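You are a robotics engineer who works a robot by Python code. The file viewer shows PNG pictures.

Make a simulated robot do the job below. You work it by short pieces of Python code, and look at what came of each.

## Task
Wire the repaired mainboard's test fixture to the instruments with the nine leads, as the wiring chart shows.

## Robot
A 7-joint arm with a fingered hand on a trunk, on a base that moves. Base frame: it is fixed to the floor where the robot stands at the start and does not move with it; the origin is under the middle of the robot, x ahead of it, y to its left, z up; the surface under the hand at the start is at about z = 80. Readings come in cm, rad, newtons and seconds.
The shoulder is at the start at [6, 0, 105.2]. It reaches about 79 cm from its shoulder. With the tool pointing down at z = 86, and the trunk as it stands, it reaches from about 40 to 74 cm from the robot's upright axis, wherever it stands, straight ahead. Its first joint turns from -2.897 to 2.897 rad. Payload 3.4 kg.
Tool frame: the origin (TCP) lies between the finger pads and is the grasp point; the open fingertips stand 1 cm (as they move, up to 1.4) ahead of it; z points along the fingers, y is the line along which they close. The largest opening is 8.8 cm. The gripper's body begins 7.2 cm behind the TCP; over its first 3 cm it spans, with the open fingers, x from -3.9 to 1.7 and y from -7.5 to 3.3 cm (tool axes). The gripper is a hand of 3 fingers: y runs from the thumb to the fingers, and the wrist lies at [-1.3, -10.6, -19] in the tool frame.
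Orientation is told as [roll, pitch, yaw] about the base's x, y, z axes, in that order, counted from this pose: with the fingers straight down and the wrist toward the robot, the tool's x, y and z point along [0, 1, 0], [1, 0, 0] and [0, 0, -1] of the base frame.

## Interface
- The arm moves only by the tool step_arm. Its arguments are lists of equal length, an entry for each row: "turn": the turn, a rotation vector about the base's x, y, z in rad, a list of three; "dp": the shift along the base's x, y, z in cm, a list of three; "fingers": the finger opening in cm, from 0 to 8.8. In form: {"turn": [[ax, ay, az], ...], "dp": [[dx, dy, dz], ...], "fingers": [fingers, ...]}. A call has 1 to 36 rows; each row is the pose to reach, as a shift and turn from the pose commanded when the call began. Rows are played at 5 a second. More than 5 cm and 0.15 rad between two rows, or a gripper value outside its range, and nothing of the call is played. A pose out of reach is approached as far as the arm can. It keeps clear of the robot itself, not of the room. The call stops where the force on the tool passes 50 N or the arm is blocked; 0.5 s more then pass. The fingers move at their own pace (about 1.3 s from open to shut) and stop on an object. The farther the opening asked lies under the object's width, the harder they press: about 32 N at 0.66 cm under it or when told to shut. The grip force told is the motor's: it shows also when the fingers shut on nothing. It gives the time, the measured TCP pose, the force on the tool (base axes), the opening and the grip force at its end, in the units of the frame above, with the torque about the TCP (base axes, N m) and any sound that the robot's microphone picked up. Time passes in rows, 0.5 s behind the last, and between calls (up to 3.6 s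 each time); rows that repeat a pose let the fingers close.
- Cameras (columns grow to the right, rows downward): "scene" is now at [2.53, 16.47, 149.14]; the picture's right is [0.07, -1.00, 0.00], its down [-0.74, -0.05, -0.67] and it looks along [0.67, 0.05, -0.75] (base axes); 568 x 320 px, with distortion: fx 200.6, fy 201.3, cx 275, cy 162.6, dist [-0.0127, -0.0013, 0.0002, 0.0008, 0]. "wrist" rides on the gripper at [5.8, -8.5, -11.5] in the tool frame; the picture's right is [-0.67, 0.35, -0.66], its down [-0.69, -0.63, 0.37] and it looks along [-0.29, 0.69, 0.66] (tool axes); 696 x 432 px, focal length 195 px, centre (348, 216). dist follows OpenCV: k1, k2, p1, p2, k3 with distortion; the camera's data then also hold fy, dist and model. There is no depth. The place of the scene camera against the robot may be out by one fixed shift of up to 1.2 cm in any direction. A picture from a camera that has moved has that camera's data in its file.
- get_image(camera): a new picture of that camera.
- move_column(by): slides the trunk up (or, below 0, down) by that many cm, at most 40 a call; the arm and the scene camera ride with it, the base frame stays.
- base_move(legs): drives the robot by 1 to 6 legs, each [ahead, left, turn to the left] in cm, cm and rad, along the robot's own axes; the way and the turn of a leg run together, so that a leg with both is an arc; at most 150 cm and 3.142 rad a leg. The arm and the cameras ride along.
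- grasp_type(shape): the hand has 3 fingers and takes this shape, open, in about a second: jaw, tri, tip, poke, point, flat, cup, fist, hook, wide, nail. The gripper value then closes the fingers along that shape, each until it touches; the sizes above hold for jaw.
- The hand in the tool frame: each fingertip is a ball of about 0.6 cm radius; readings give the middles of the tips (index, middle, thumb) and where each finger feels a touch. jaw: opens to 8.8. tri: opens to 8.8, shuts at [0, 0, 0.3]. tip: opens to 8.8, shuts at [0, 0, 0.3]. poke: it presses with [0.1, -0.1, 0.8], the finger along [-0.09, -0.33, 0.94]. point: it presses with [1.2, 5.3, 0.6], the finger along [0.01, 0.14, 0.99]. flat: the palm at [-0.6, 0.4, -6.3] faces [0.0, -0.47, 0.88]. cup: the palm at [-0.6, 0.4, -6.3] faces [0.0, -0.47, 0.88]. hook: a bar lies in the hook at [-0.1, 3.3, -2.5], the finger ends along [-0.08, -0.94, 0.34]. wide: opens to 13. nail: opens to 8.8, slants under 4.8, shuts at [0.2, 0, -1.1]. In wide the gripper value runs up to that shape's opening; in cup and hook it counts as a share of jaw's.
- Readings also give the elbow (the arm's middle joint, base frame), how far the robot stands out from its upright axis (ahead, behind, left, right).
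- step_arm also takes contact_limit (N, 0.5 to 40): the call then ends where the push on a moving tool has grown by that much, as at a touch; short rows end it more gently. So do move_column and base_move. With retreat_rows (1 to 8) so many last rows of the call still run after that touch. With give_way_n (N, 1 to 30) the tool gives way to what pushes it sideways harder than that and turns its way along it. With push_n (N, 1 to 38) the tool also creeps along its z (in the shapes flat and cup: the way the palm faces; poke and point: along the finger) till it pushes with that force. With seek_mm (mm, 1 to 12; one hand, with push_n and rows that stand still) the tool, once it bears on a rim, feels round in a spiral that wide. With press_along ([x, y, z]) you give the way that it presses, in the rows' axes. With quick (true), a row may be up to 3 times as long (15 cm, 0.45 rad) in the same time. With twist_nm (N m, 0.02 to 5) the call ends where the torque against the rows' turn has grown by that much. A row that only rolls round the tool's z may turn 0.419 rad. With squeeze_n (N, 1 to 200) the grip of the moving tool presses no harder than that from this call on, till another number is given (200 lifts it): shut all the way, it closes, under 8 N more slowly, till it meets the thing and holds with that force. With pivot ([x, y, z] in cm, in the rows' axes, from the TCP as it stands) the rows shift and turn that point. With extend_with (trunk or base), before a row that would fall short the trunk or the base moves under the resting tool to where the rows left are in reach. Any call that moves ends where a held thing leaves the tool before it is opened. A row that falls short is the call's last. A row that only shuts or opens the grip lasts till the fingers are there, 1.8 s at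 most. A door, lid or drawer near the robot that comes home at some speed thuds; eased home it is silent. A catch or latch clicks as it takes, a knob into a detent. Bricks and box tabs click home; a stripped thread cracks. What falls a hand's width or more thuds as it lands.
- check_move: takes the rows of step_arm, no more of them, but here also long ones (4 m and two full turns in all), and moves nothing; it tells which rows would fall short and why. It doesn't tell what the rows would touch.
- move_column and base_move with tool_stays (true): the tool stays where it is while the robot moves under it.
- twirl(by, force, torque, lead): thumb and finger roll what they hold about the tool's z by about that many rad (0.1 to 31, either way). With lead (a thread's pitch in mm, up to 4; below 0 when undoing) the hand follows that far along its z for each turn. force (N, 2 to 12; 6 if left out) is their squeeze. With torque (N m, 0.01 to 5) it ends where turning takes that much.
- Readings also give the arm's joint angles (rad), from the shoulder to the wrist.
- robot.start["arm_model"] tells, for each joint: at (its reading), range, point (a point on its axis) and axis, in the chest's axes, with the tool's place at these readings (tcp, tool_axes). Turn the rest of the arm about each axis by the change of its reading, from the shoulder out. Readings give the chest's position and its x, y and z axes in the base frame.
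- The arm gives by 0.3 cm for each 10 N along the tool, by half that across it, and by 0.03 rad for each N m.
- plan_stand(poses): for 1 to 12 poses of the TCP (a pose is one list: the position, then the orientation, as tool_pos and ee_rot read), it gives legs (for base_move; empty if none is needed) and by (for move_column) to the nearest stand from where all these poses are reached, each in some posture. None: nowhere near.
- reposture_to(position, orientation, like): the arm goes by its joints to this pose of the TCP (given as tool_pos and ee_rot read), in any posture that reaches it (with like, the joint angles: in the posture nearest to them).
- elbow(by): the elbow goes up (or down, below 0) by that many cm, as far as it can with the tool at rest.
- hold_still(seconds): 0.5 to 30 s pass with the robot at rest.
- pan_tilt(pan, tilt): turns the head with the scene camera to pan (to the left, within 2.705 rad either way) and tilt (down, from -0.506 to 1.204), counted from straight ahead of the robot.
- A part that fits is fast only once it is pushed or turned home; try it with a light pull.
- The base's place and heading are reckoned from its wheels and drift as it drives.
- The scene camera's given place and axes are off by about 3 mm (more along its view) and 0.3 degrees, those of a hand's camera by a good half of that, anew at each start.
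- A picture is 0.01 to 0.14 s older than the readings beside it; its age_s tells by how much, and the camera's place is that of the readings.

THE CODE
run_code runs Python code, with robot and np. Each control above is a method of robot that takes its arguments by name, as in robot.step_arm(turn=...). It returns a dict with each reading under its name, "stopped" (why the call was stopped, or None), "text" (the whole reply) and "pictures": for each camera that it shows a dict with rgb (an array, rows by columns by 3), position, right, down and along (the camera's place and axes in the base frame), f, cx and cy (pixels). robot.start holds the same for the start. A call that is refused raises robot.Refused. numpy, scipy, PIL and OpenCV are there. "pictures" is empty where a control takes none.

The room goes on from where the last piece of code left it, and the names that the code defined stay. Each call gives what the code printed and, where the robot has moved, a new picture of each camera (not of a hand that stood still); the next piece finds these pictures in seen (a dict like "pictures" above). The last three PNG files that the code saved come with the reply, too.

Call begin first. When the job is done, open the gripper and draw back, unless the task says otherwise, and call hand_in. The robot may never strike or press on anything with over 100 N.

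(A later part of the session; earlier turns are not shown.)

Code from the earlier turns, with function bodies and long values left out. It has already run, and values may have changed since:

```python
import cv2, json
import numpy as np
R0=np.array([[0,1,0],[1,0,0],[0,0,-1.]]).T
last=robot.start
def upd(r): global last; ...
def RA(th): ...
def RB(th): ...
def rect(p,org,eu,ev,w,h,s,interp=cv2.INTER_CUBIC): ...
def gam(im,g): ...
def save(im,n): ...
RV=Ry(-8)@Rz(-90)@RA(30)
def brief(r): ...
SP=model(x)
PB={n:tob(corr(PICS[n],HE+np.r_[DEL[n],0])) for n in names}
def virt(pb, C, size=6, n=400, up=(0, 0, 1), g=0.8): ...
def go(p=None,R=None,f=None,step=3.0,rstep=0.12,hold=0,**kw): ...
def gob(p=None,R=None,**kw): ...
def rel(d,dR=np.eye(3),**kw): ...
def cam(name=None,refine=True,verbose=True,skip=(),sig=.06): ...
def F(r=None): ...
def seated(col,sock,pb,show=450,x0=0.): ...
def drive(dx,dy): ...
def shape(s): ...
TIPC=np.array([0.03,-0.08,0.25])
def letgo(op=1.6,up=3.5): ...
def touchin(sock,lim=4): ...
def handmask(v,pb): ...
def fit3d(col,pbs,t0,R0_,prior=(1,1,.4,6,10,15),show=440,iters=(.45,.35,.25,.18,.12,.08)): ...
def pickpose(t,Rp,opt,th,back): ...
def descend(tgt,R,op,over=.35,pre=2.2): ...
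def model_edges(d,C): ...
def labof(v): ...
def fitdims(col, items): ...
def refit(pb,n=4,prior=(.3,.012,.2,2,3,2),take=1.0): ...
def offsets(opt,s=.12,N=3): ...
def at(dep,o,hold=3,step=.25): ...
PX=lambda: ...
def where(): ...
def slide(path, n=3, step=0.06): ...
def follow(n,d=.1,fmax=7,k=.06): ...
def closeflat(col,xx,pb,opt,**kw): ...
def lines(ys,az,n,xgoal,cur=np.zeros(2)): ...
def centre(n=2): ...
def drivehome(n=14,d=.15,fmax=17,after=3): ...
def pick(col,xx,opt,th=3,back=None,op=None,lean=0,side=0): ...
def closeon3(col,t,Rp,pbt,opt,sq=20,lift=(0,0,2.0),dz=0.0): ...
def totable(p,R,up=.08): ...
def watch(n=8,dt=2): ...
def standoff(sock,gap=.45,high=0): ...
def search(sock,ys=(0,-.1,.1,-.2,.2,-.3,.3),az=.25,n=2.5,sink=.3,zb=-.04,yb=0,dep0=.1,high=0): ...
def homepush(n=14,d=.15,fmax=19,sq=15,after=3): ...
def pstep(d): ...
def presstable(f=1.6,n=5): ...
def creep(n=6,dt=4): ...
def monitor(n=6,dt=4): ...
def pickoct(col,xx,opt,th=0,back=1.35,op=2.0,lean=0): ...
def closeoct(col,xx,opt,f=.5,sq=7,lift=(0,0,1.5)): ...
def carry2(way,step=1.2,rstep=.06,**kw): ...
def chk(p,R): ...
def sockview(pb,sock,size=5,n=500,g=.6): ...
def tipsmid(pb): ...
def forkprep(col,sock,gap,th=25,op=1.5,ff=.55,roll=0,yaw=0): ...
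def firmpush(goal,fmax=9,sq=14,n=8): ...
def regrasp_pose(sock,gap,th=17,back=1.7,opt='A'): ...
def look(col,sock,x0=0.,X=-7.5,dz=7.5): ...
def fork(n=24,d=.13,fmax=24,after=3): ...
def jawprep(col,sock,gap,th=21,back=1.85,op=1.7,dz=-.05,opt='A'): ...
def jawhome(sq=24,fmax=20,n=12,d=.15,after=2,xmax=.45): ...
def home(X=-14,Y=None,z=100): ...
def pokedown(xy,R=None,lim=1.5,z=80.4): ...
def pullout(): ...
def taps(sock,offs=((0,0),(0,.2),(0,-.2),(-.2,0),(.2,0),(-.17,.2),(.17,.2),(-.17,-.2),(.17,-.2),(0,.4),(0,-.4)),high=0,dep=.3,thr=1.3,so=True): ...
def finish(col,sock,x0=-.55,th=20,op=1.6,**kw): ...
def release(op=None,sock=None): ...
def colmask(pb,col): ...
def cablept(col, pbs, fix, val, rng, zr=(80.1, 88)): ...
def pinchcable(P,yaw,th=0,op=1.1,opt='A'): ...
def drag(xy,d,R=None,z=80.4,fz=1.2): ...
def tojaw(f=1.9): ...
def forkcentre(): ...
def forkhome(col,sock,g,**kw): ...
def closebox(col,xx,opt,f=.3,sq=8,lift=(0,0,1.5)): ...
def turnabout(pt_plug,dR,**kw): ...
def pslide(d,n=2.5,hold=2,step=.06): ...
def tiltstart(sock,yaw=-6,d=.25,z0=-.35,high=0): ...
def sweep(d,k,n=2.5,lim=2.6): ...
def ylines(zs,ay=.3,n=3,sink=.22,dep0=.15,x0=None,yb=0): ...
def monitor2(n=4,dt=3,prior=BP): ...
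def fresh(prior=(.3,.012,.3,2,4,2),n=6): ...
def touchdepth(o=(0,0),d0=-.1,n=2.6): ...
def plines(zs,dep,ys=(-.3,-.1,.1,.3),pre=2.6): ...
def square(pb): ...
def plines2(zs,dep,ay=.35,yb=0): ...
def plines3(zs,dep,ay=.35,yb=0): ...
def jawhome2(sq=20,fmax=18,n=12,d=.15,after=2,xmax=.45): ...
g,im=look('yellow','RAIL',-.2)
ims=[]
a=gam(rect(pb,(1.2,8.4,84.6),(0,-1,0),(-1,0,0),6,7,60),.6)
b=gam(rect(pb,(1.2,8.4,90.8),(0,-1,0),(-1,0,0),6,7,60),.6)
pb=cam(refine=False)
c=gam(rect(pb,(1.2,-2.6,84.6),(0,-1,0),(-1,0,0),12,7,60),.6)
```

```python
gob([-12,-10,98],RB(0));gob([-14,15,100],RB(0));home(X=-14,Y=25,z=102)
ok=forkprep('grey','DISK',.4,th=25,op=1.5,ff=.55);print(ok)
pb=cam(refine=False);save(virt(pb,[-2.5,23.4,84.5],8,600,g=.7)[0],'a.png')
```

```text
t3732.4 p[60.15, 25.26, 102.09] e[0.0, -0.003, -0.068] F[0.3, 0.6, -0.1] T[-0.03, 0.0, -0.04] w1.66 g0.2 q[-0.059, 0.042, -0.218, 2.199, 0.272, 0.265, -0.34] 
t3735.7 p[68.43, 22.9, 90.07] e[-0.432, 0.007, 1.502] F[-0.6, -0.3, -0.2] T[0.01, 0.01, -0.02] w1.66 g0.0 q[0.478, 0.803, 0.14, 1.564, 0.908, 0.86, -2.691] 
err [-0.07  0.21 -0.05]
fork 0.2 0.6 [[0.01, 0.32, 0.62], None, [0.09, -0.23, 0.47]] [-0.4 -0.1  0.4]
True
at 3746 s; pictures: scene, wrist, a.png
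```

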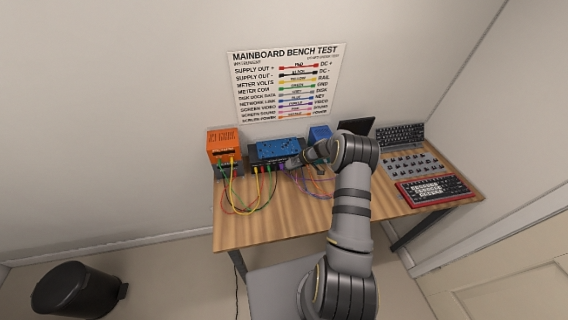

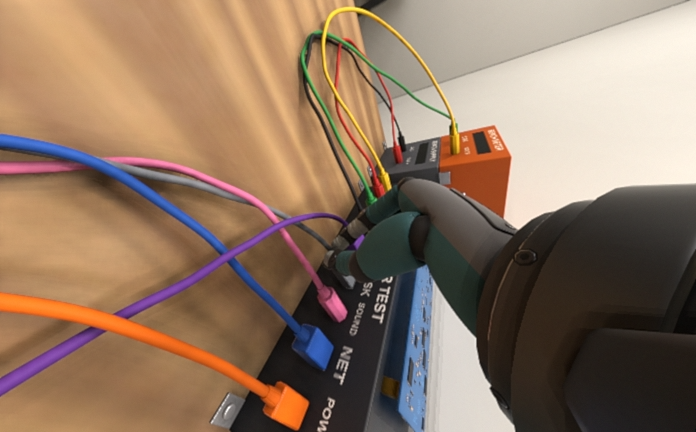

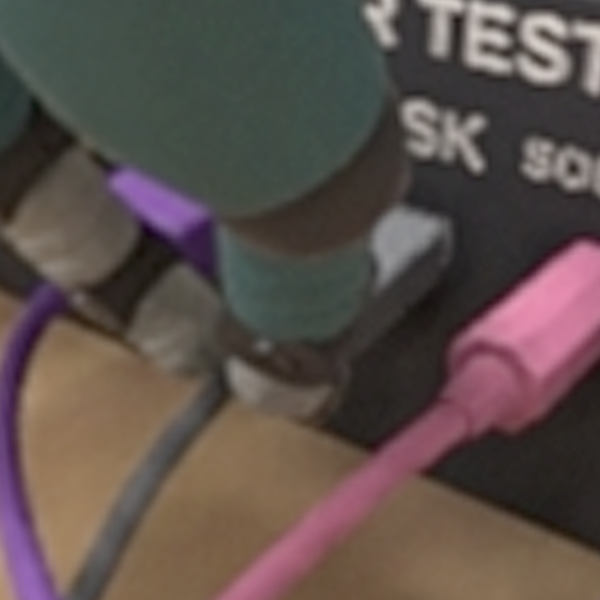

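```python
forkcentre();sn=fork(n=16,fmax=13,after=2);print(sn)
```

```text
touch off [ 0.15  0.12 -0.26] [-1.4  0.1  0.4]
touch off [ 0.19  0.15 -0.23] [-0.3  0.3  1. ]
0:[-1.3, -0.1, 1.0] 1:[-2.1, -0.3, 1.0] 2:[-2.8, -0.1, 0.6] 3:[-2.5, -0.0, 1.3] 4:[-2.8, -0.1, 0.7] 5:[-4.2, -0.1, 1.1] 6:[-6.9, 0.0, 1.1] 7:[-7.7, 0.6, 1.3] 8:[-9.5, 0.4, 1.3] 9:[-12.1, 0.9, 1.1] 10:[-14.8, 1.1, 1.9]
0.19 [[-0.17, 0.66, 0.45], None, [-0.06, -0.56, 0.41]]
tips [array([-3.08, 24.22, 83.99]), array([-3.25, 22.72, 84.02])]
relaxed [-0.7  0.8  2.1]
False
at 3760 s; pictures: scene, wrist
```

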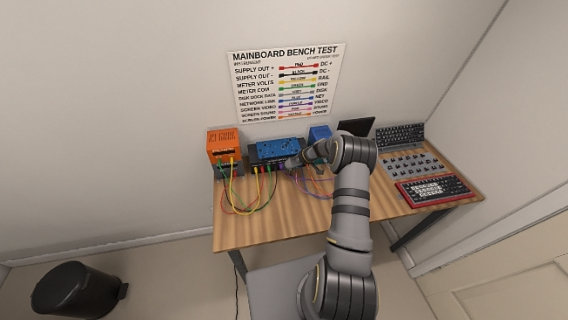

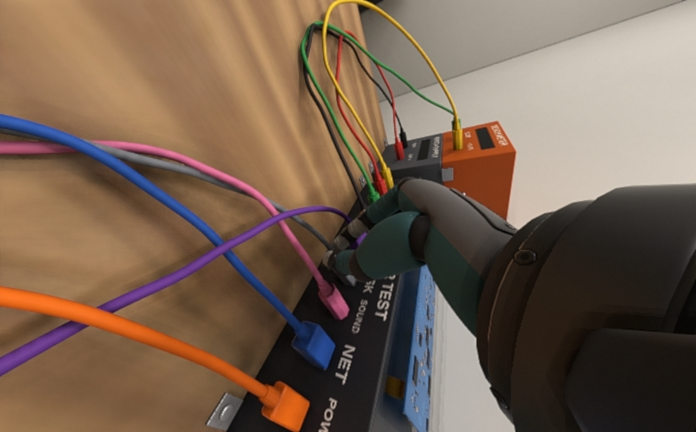

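```python
letgo(1.5);gob([-12,22,97],R0);
brief(gob([-7.3,17,90],RB(0),hold=3));pb=cam(refine=False);print(pb['position'])
a=gam(rect(pb,(1.2,29,84.6),(0,-1,0),(-1,0,0),17,7,60),.6)
brief(gob([-7.6,14.5,89.5],RB(0),hold=3));pb=cam(refine=False);print(pb['position'])
b=gam(rect(pb,(1.2,29,84.6),(0,-1,0),(-1,0,0),17,7,60),.6)
save(np.vstack([a,b]),'a.png')
```

```text
t3763.5 p[69.45, 22.84, 87.73] e[-0.434, 0.004, 1.501] F[-0.6, 0.8, -1.0] T[0.0, 0.01, 0.02] w1.21 g0.0 q[0.464, 0.887, 0.136, 1.496, 0.915, 0.845, -2.705] 
t3771.5 p[66.05, 16.58, 89.96] e[0.0, 0.0, -1.64] F[0.2, 0.2, -0.3] T[0.01, 0.05, 0.01] w1.21 g0.1 q[-0.749, 1.426, -1.346, 1.489, 0.808, 1.019, 1.148] 
    mean force : [-0.3, 0.04, -0.3]
[ -1.898  25.661 101.621]
t3772.4 p[65.58, 14.09, 89.58] e[-0.001, -0.002, -1.638] F[0.2, -0.3, 0.5] T[0.0, -0.05, -0.03] w1.21 g0.1 q[-0.696, 1.419, -1.328, 1.501, 0.815, 0.972, 1.103] 
    mean force : [0.06, -0.2, -0.21]
[ -2.065  23.034 101.232]
at 3772 s; pictures: scene, wrist, a.png
```

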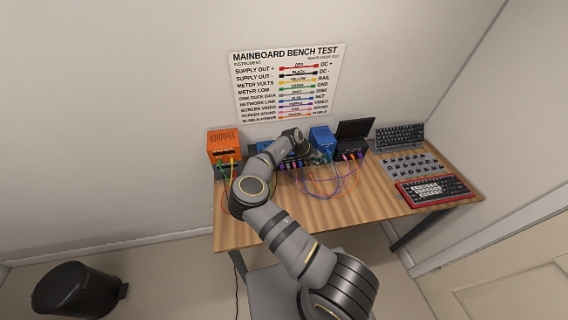

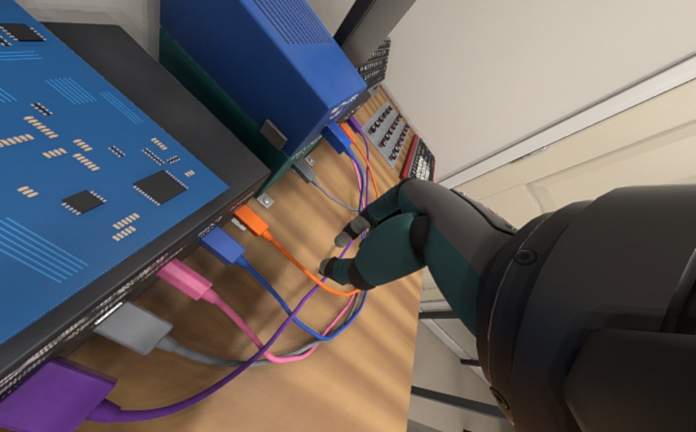

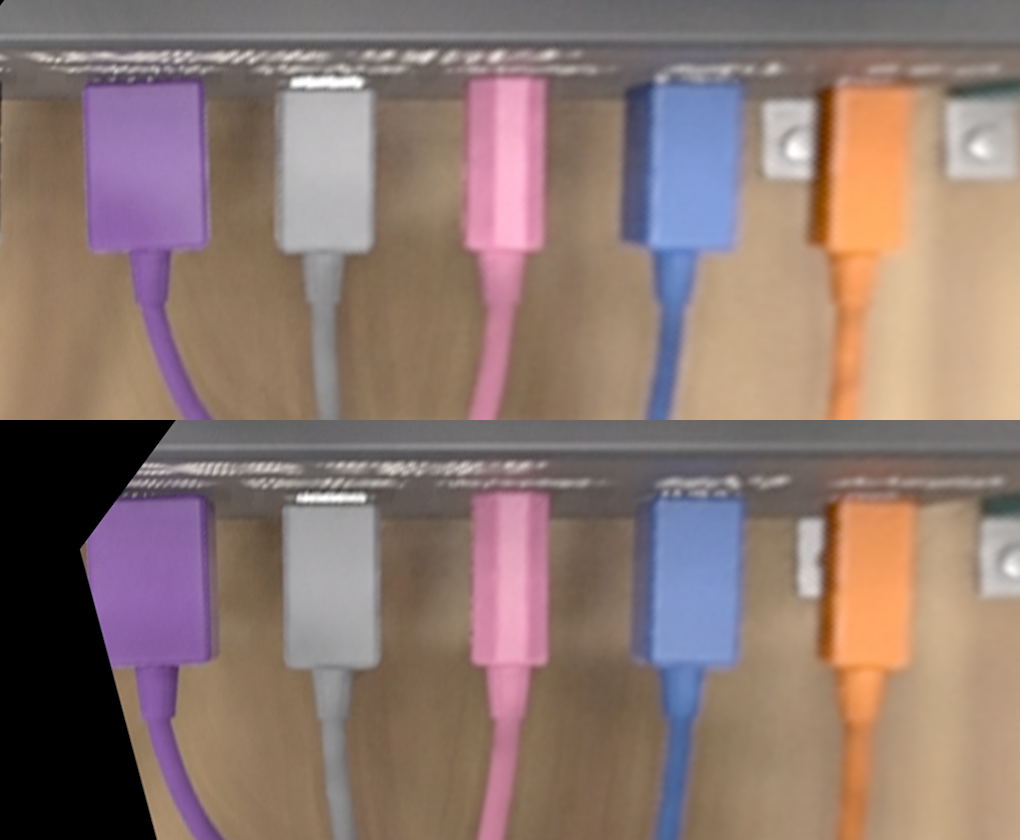

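```python
ims=[]
for Y in(23.4,5.39):
    brief(gob([-8.3,Y-.4,96.5],RB(0),hold=3,contact_limit=5));pb=cam(refine=False);print(pb['position'])
    ims.append(gam(rect(pb,(1.2,Y+2.5,84.95),(0,-1,0),(-1,0,0),5,5,110),.6))
save(np.hstack(ims),'a.png')
gob([-12,20,102],RB(0));home(X=-13,Y=34,z=104)
brief(gob([-6.5,42.5,103],RV,hold=3));pb=cam(refine=False);print(pb['position'])
save(np.hstack([virt(pb,[-1.5,50.4,93.3],9,500,g=.7)[0],virt(pb,[-1.5,50.4,84.5],9,500,g=.5)[0]]),'b.png')
for c,s in(('yellow','VOLTS'),('green','COM'),('red','OUT+'),('black','OUT-')):seated(c,s,pb)
```

```text
t3778.2 p[65.51, 22.57, 96.42] e[-0.001, -0.002, -1.638] F[0.3, -0.2, -0.2] T[0.02, 0.01, -0.01] w1.21 g0.1 q[-0.908, 1.328, -1.454, 1.51, 0.723, 1.185, 1.199] 
    mean force : [-0.1, 0.03, -0.07]
[ -2.676  31.492 108.112]
t3786.2 p[64.23, 4.7, 96.65] e[-0.001, -0.002, -1.638] F[0.2, 0.0, 0.5] T[0.01, 0.01, 0.02] w1.21 g0.0 q[-0.485, 1.286, -1.405, 1.459, 0.785, 0.977, 0.873] 
    mean force : [0.32, -0.17, 0.13]
[ -2.836  13.522 108.292]
t3795.0 p[61.61, 34.19, 104.13] e[0.003, 0.002, -0.063] F[-0.1, -0.4, -0.6] T[-0.01, -0.01, 0.0] w1.21 g0.0 q[-0.63, 0.054, -0.518, 2.114, -0.22, 0.353, 0.358] 
t3797.2 p[68.95, 42.2, 103.35] e[-0.528, -0.144, -0.069] F[-0.4, -0.1, -0.1] T[0.01, -0.04, -0.02] w1.21 g0.1 q[-0.922, 0.555, -0.499, 1.648, -0.895, 0.745, 1.065] 
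    mean force : [0.1, -0.01, -0.12]
[-15.962  53.463 109.249]
yellow VOLTS gap -0.03 off [ 0.05 -0.02] turn [-0.5 -1.8 -0.5] err 0.034
green COM gap 0.06 off [0.1 0. ] turn [ 2.9 -0.8 -0.8] err 0.056
red OUT+ gap -0.01 off [ 0.07 -0.02] turn [-0.9 -0.6 -0.4] err 0.042
black OUT- gap 0.01 off [ 0.07 -0.01] turn [-1.8  0.1 -1.2] err 0.077
at 3797 s; pictures: scene, wrist, a.png, b.png
```

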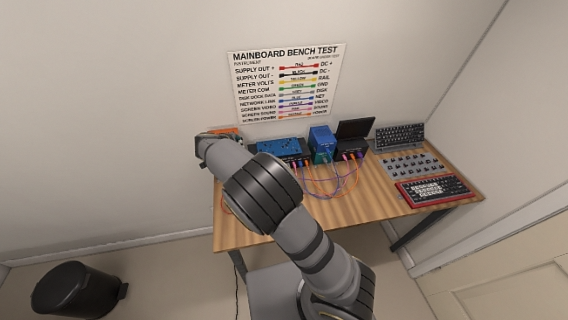

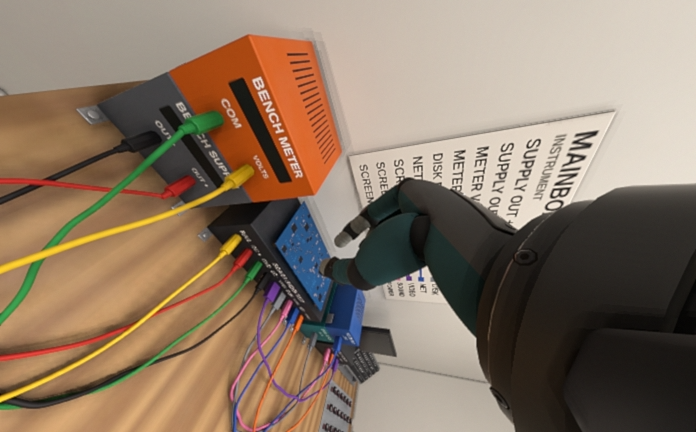

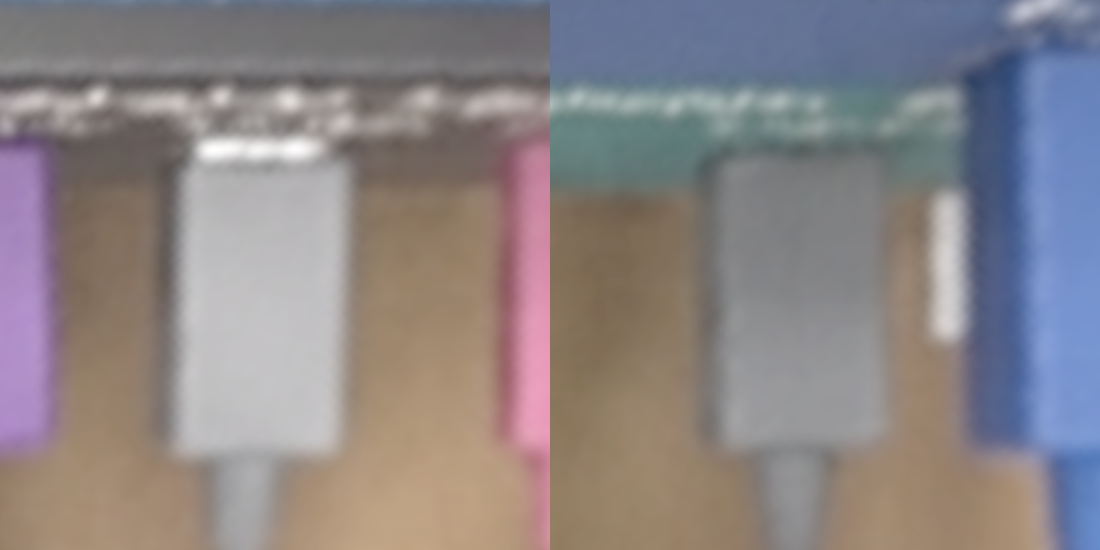

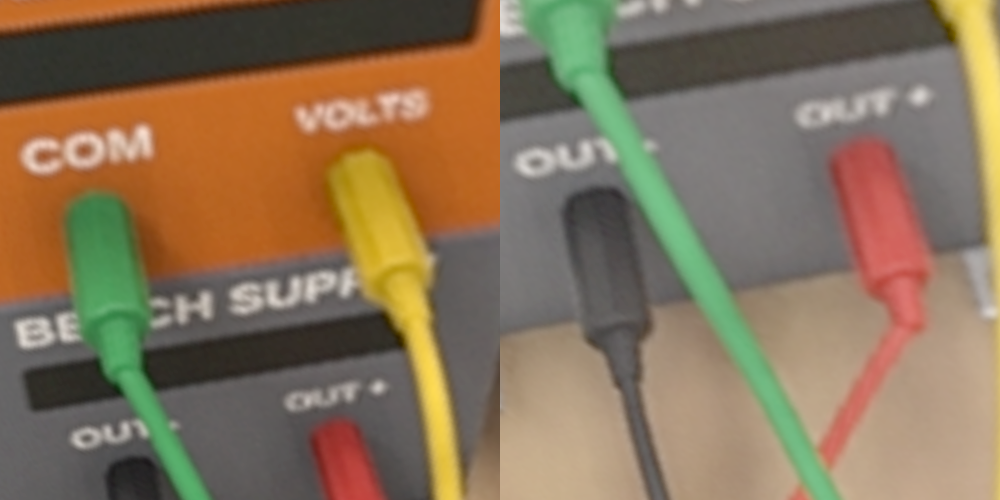

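```python
print(TIPC);gob([-11,32,102],R0)
ok=forkprep('grey','DISK',.35,th=25,op=1.5,ff=.7);print(ok)
def tipsb():
    pb=cam(refine=False);return [(pb['tp']+pb['tR']@t).round(2).tolist() for t in pb['tips'][[0,2]]]
print(tipsb(),last.get('touch'))
pb=cam(refine=False);save(virt(pb,[-2.5,23.4,84.5],8,600,g=.7)[0],'a.png')
```

```text
[ 0.03 -0.08  0.25]
t3802.9 p[68.54, 22.95, 89.89] e[-0.44, -0.003, 1.503] F[0.2, -0.1, 0.3] T[0.01, -0.03, 0.06] w1.21 g0.0 q[1.014, 1.068, 0.906, 1.559, 0.003, 0.668, -2.159] 
err [-0.28 -0.02 -0.28]
fork 0.29 0.1 [None, None, [-0.08, -0.25, 0.68]] [-0.3 -0.1  0.5]
True
[[-3.86, 24.07, 84.41], [-3.92, 22.87, 84.53]] [None, None, [-0.08, -0.25, 0.68]]
at 3811 s; pictures: scene, wrist, a.png
```

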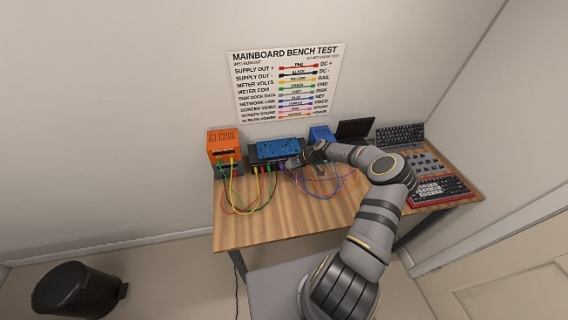

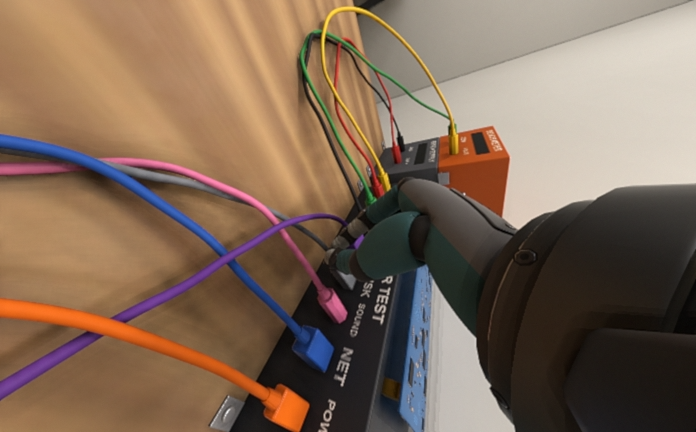

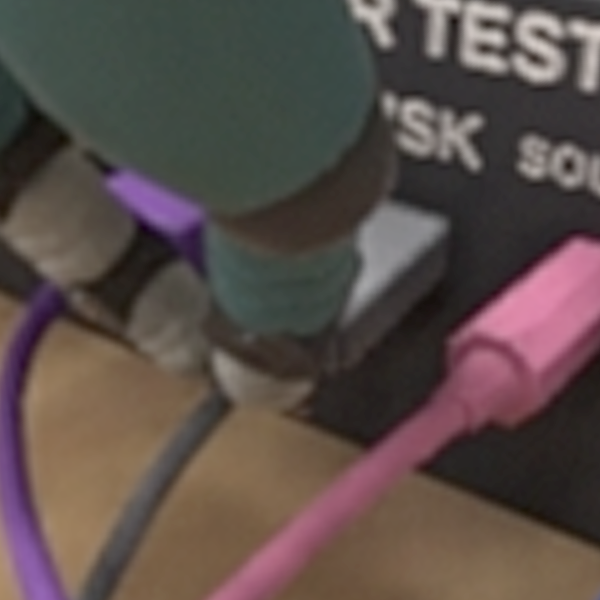

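```python
go(f=1.5,hold=3);rel([-.5,0,3.5],step=1,contact_limit=6);brief(gob([-7,26,89.5],RA(25),hold=3));pb=cam(refine=False);print(pb['position'])
ims=[seated(c,s,pb,show=400) for c,s in(('grey','DISK'),('pink','SOUND'),('blue','NET'))]
save(np.hstack(ims),'a.png')
save(gam(rect(pb,(-7,22.6,86.5),(1,0,0),(0,0,-1),8,4.5,110),.7),'b.png')
```

```text
t3815.1 p[66.96, 25.61, 89.56] e[-0.44, -0.001, 1.502] F[0.4, 0.3, -0.2] T[-0.02, 0.0, -0.02] w1.45 g0.0 q[1.031, 1.03, 0.929, 1.691, 0.009, 0.569, -2.136] 
    mean force : [-0.42, 0.24, 0.17]
[-17.228  17.313  97.698]
grey DISK gap -0.18 off [0.02 0.04] turn [ 0.7 -2.8  0.7] err 0.118
pink SOUND gap -0.33 off [0.06 0.03] turn [-0.2 -2.6 -1.5] err 0.05
blue NET gap -0.22 off [0.01 0.05] turn [ 0.3 -2.8 -1.8] err 0.106
at 3815 s; pictures: scene, wrist, a.png, b.png
```

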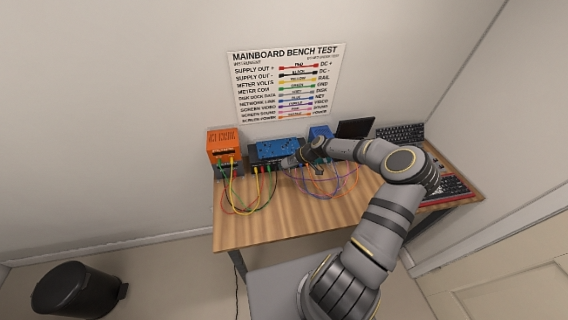

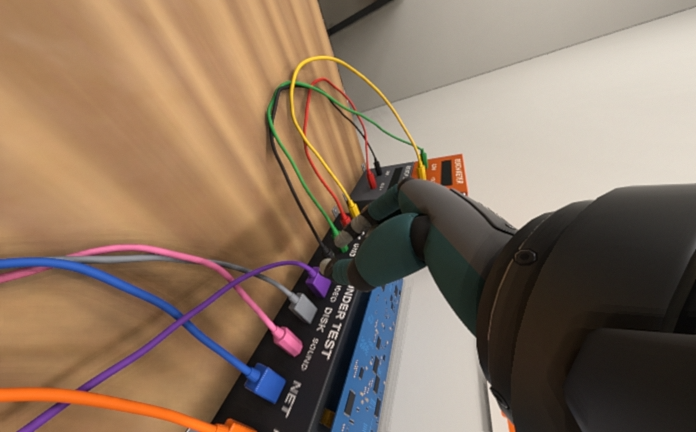

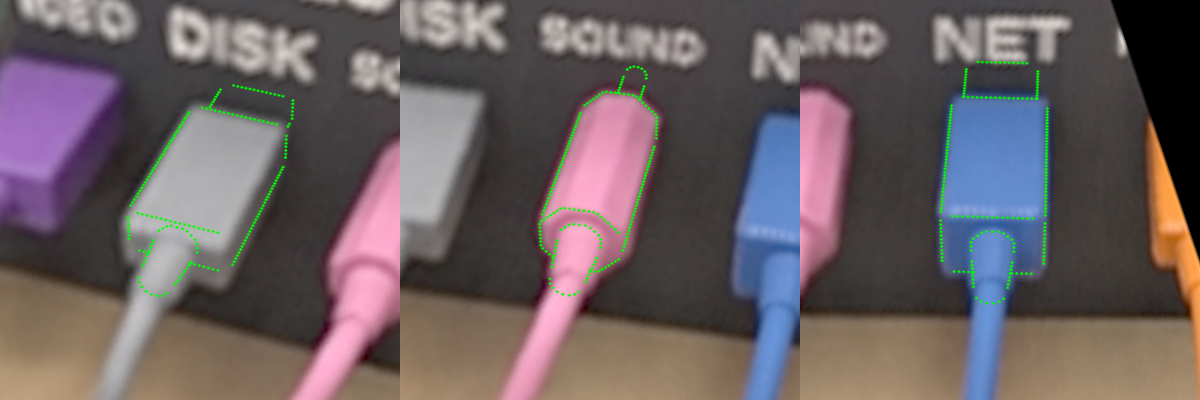

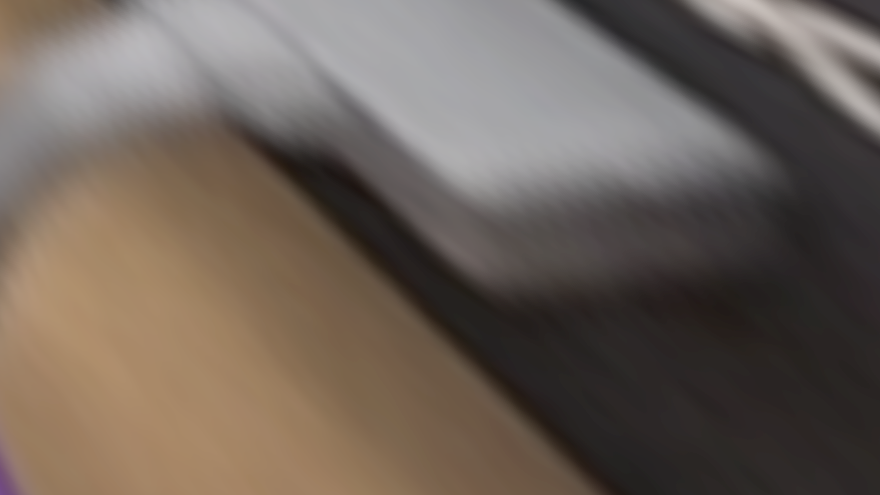

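```python
R=RA(25);tgt=SP['DISK']+[-3.85,0,-.42]-R@TIPC
gob(tgt+[-.3,0,3],R,f=1.5,step=1.5,hold=2);gob(tgt+[-.1,0,1.5],R,step=.6,hold=2);pb=cam(refine=False)
r=rel(tgt-pb['tp'],step=.25,contact_limit=3,hold=3);print(r['stopped'],tipsb(),F())
r=rel([0,0,0],f=.55,hold=5);print(r['gripper_width'],r['gripper_force'],r.get('touch'),F(),tipsb())
for i in range(4):
    r=rel([.04,0,.1],hold=2);print(F(),r.get('touch'),r['gripper_force'],tipsb())
    if F()[2]<-2.5:break
pb=cam(refine=False);save(virt(pb,[-2.5,23.4,84.5],8,600,g=.7)[0],'a.png')
```

```text
None [[-3.74, 24.81, 84.02], [-3.8, 21.94, 84.04]] [ 0.2 -0.   0.4]
0.55 2.9 [[-0.17, 0.22, 0.41], None, [-0.24, -0.27, 0.32]] [0.2 0.2 0.4] [[-3.95, 24.05, 84.04], [-4.01, 22.79, 84.14]]
[-1.8  0.1  0.7] [[-0.02, 0.26, 0.4], None, [-0.17, -0.3, 0.35]] 0.8 [[-3.92, 24.18, 83.98], [-3.78, 22.64, 84.1]]
[-2.1  0.3 -0.1] [[-0.06, 0.32, 0.49], None, [-0.17, -0.32, 0.37]] 0.8 [[-3.9, 24.21, 84.15], [-3.91, 22.63, 84.16]]
[-1.8 -0.   0.1] [[-0.01, 0.39, 0.49], None, [0.1, -0.22, 0.4]] 0.5 [[-3.6, 24.13, 84.28], [-3.66, 22.63, 84.26]]
[-1.2  0.3 -0.7] [[0.01, 0.27, 0.49], None, [0.11, -0.23, 0.45]] 1.0 [[-3.66, 24.34, 84.4], [-3.67, 22.68, 84.44]]
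at 3826 s; pictures: scene, wrist, a.png
```

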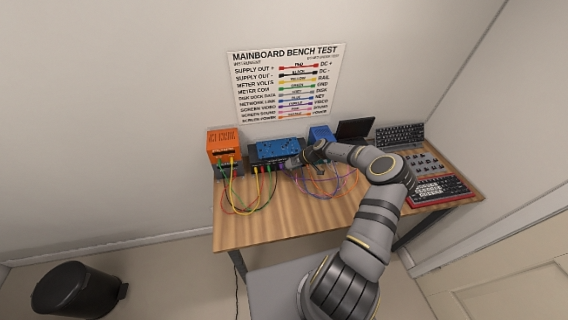

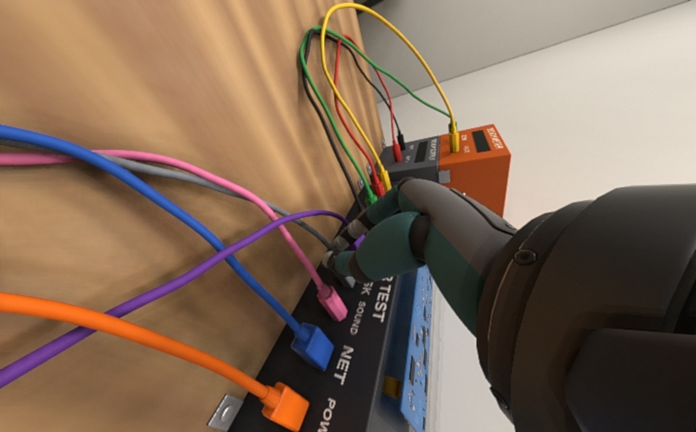

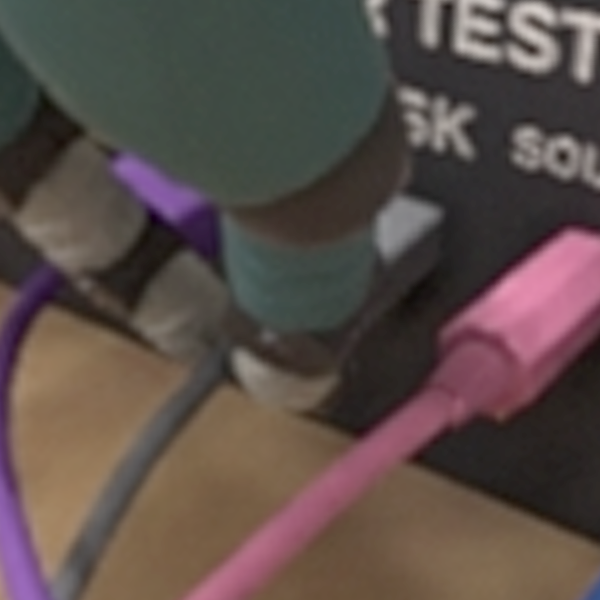

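```python
for i in range(14):
    dz=float(np.clip((F()[2]+1.0)*.05,-.04,.06))
    r=rel([.13,0,dz],hold=2);tb=tipsb();print(i,F(),tb,r.get('heard',''))
    if -F()[0]>16.5 or r['stopped'] or (tb[0][0]+tb[1][0])/2>-2.7:break
rel([max(-1.1,F()[0]*.06),0,0],step=.3,hold=1);print(F())
letgo(1.5);brief(gob([-7,26,89.5],RA(25),hold=3));pb=cam(refine=False)
save(gam(rect(pb,(-7,22.6,86.5),(1,0,0),(0,0,-1),8,4.5,110),.7),'b.png')
```

```text
0 [-1.7  0.1 -0.5] [[-3.61, 24.33, 84.4], [-3.62, 22.67, 84.44]] 
1 [-1.4 -0.5  0. ] [[-3.5, 24.14, 84.18], [-3.6, 22.52, 84.28]] 
2 [-2.5  0.2  0. ] [[-3.23, 24.18, 84.39], [-3.32, 22.56, 84.48]] 
3 [-4.5 -0.5  0. ] [[-3.19, 24.17, 84.38], [-3.29, 22.55, 84.47]] 
4 [-5.2  0.2 -0.4] [[-3.21, 24.27, 84.41], [-3.31, 22.65, 84.5]] 
5 [-7.8  1.  -0.3] [[-3.23, 24.16, 84.55], [-3.45, 22.66, 84.55]] 
6 [-9.8  0.9  0.1] [[-3.12, 24.33, 84.7], [-3.34, 22.83, 84.7]] 
7 [-11.7   1.1   0.6] [[-3.08, 24.33, 84.74], [-3.31, 22.83, 84.74]] 
8 [-14.4   0.4   0.6] [[-3.06, 24.24, 84.69], [-3.37, 22.54, 84.71]] 
9 [-16.3   0.3   0. ] [[-3.23, 24.22, 84.74], [-3.34, 22.55, 84.75]] 
10 [-19.5   1.2  -0.2] [[-3.18, 24.24, 84.81], [-3.29, 22.57, 84.82]] 
[-0.3  0.7  0.2]
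t3838.8 p[69.61, 22.89, 88.55] e[-0.44, -0.005, 1.501] F[0.2, 0.7, 0.0] T[0.0, 0.02, 0.02] w1.28 g0.0 q[0.967, 1.105, 0.873, 1.499, 0.016, 0.67, -2.175] 
t3840.8 p[67.39, 25.78, 89.4] e[-0.44, -0.005, 1.501] F[-1.3, 0.5, 1.2] T[0.01, 0.0, -0.03] w1.28 g0.0 q[1.012, 1.025, 0.911, 1.677, 0.033, 0.572, -2.152] 
    mean force : [0.56, 0.12, -0.18]
at 3841 s; pictures: scene, wrist, b.png
```

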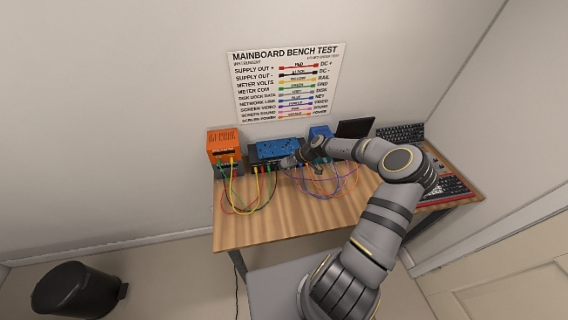

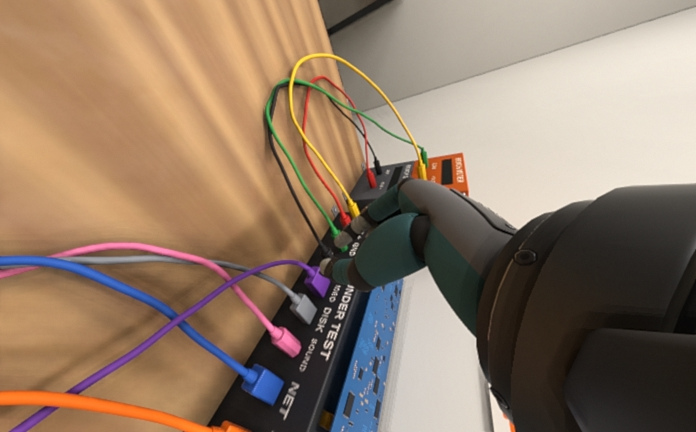

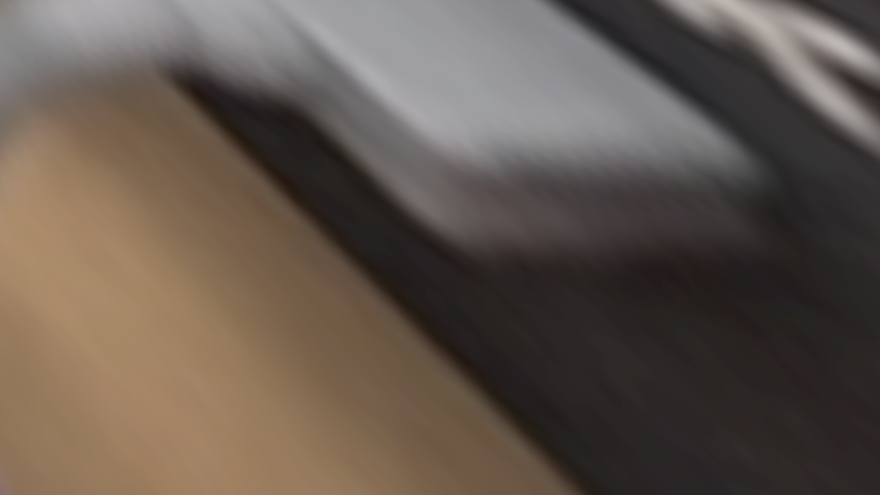

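```python
gob([-12,24,97],R0);ims=[]
for Y in(29,17):
    brief(gob([-7.3,Y,90],RB(0),hold=3,contact_limit=6));pb=cam(refine=False)
    ims.append(gam(rect(pb,(1.2,Y+12,84.6),(0,-1,0),(-1,0,0),17,6,60),.6))
save(np.vstack(ims),'a.png')
```

```text
t3848.9 p[67.25, 28.62, 89.81] e[0.003, 0.003, -1.637] F[-0.1, 0.1, -0.4] T[-0.01, 0.01, 0.01] w1.28 g0.1 q[-0.915, 1.36, -1.246, 1.375, 0.625, 1.155, 1.468] 
    mean force : [-0.1, 0.25, 0.06]
t3854.5 p[66.38, 16.73, 89.95] e[0.003, 0.003, -1.637] F[0.1, -0.2, -0.9] T[0.0, -0.01, 0.0] w1.28 g0.0 q[-0.712, 1.316, -1.236, 1.478, 0.641, 0.962, 1.234] 
    mean force : [0.09, 0.27, -0.38]
at 3855 s; pictures: scene, wrist, a.png
```

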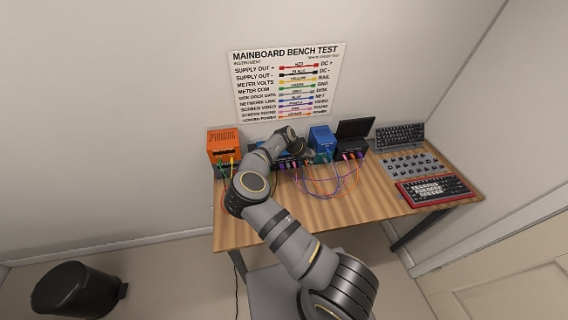

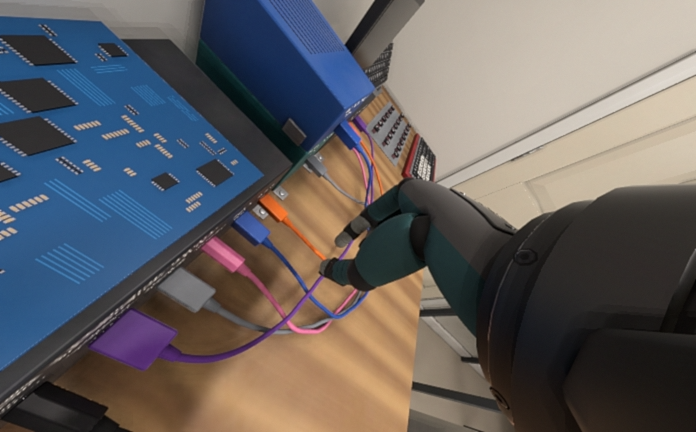

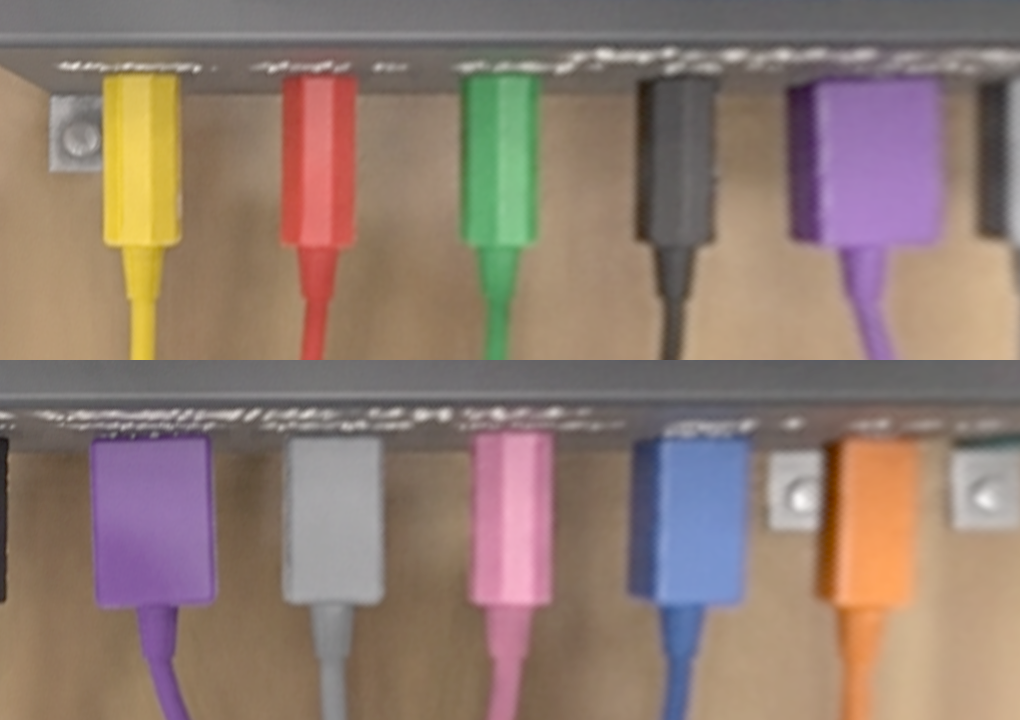

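```python
gob([-12,20,99],RB(0));home(X=-16,Y=20,z=106)
pb=cam(refine=False)
shape('jaw');go(f=8,hold=7,squeeze_n=200)
drive(-12,0);gob([-30,8,112],R0,hold=3);r=upd(robot.hold_still(seconds=3));print(r['gripper_width'],r.get('touch'),F())
p=robot.get_image(camera='scene')['pictures']['scene']['rgb'];save(cv2.resize(p[10:250,170:430],None,fx=4,fy=4,interpolation=cv2.INTER_CUBIC),'a.png')
```

```text
t3864.6 p[57.69, 20.48, 106.19] e[-0.004, -0.002, -0.063] F[-0.4, 0.1, 0.9] T[-0.02, 0.01, -0.01] w1.28 g0.1 q[0.374, -0.075, 0.04, 2.176, 0.4, 0.442, -0.592] 
base [0.84, 30.03, -0.009] None [51.2, 26.3, 25.8, 25.7]
8.03 None [ 0.1  0.  -0.1]
at 3874 s; pictures: scene, wrist, a.png
```

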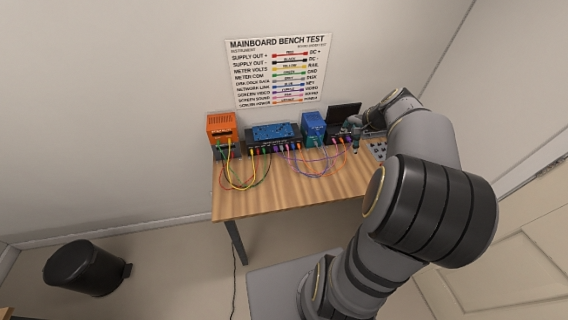

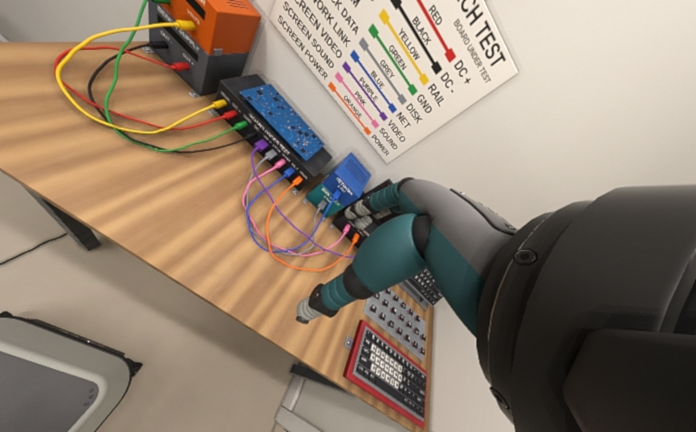

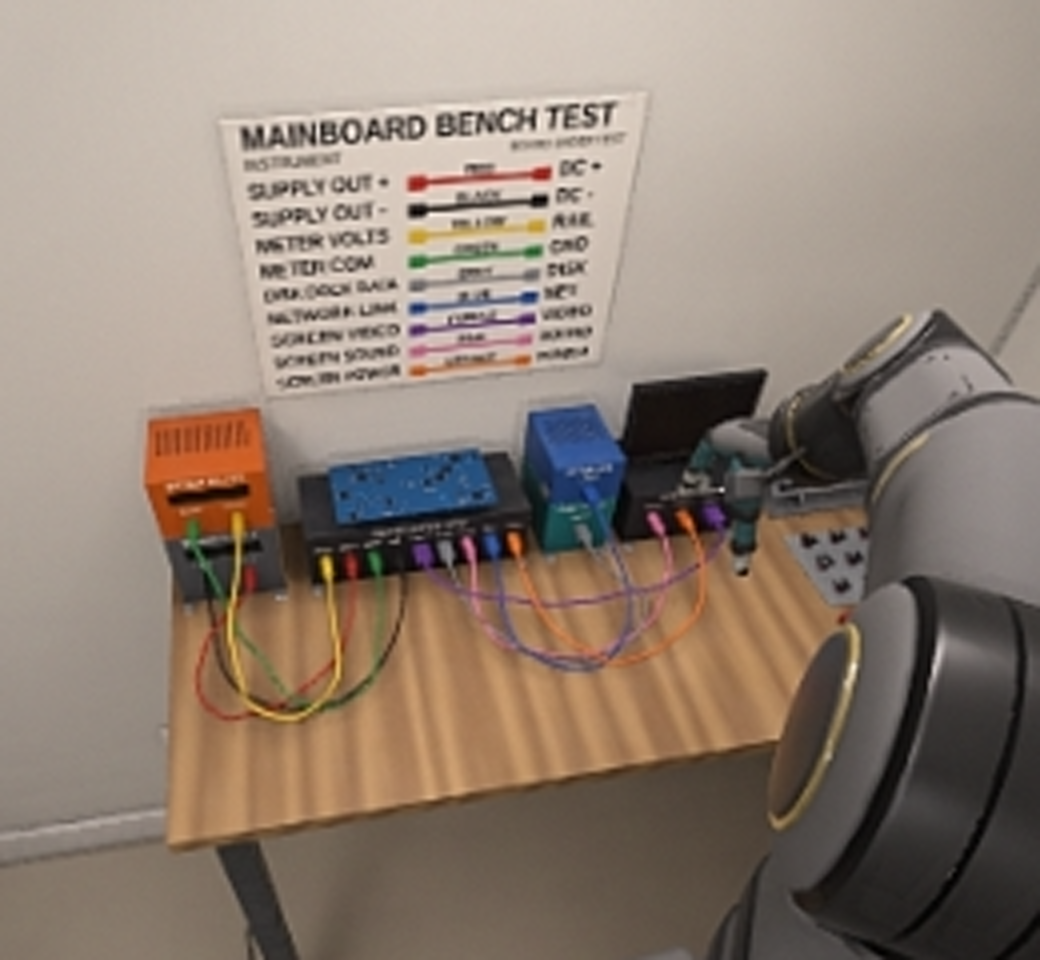

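Request:
hand_in()

```text
Handed in.
```

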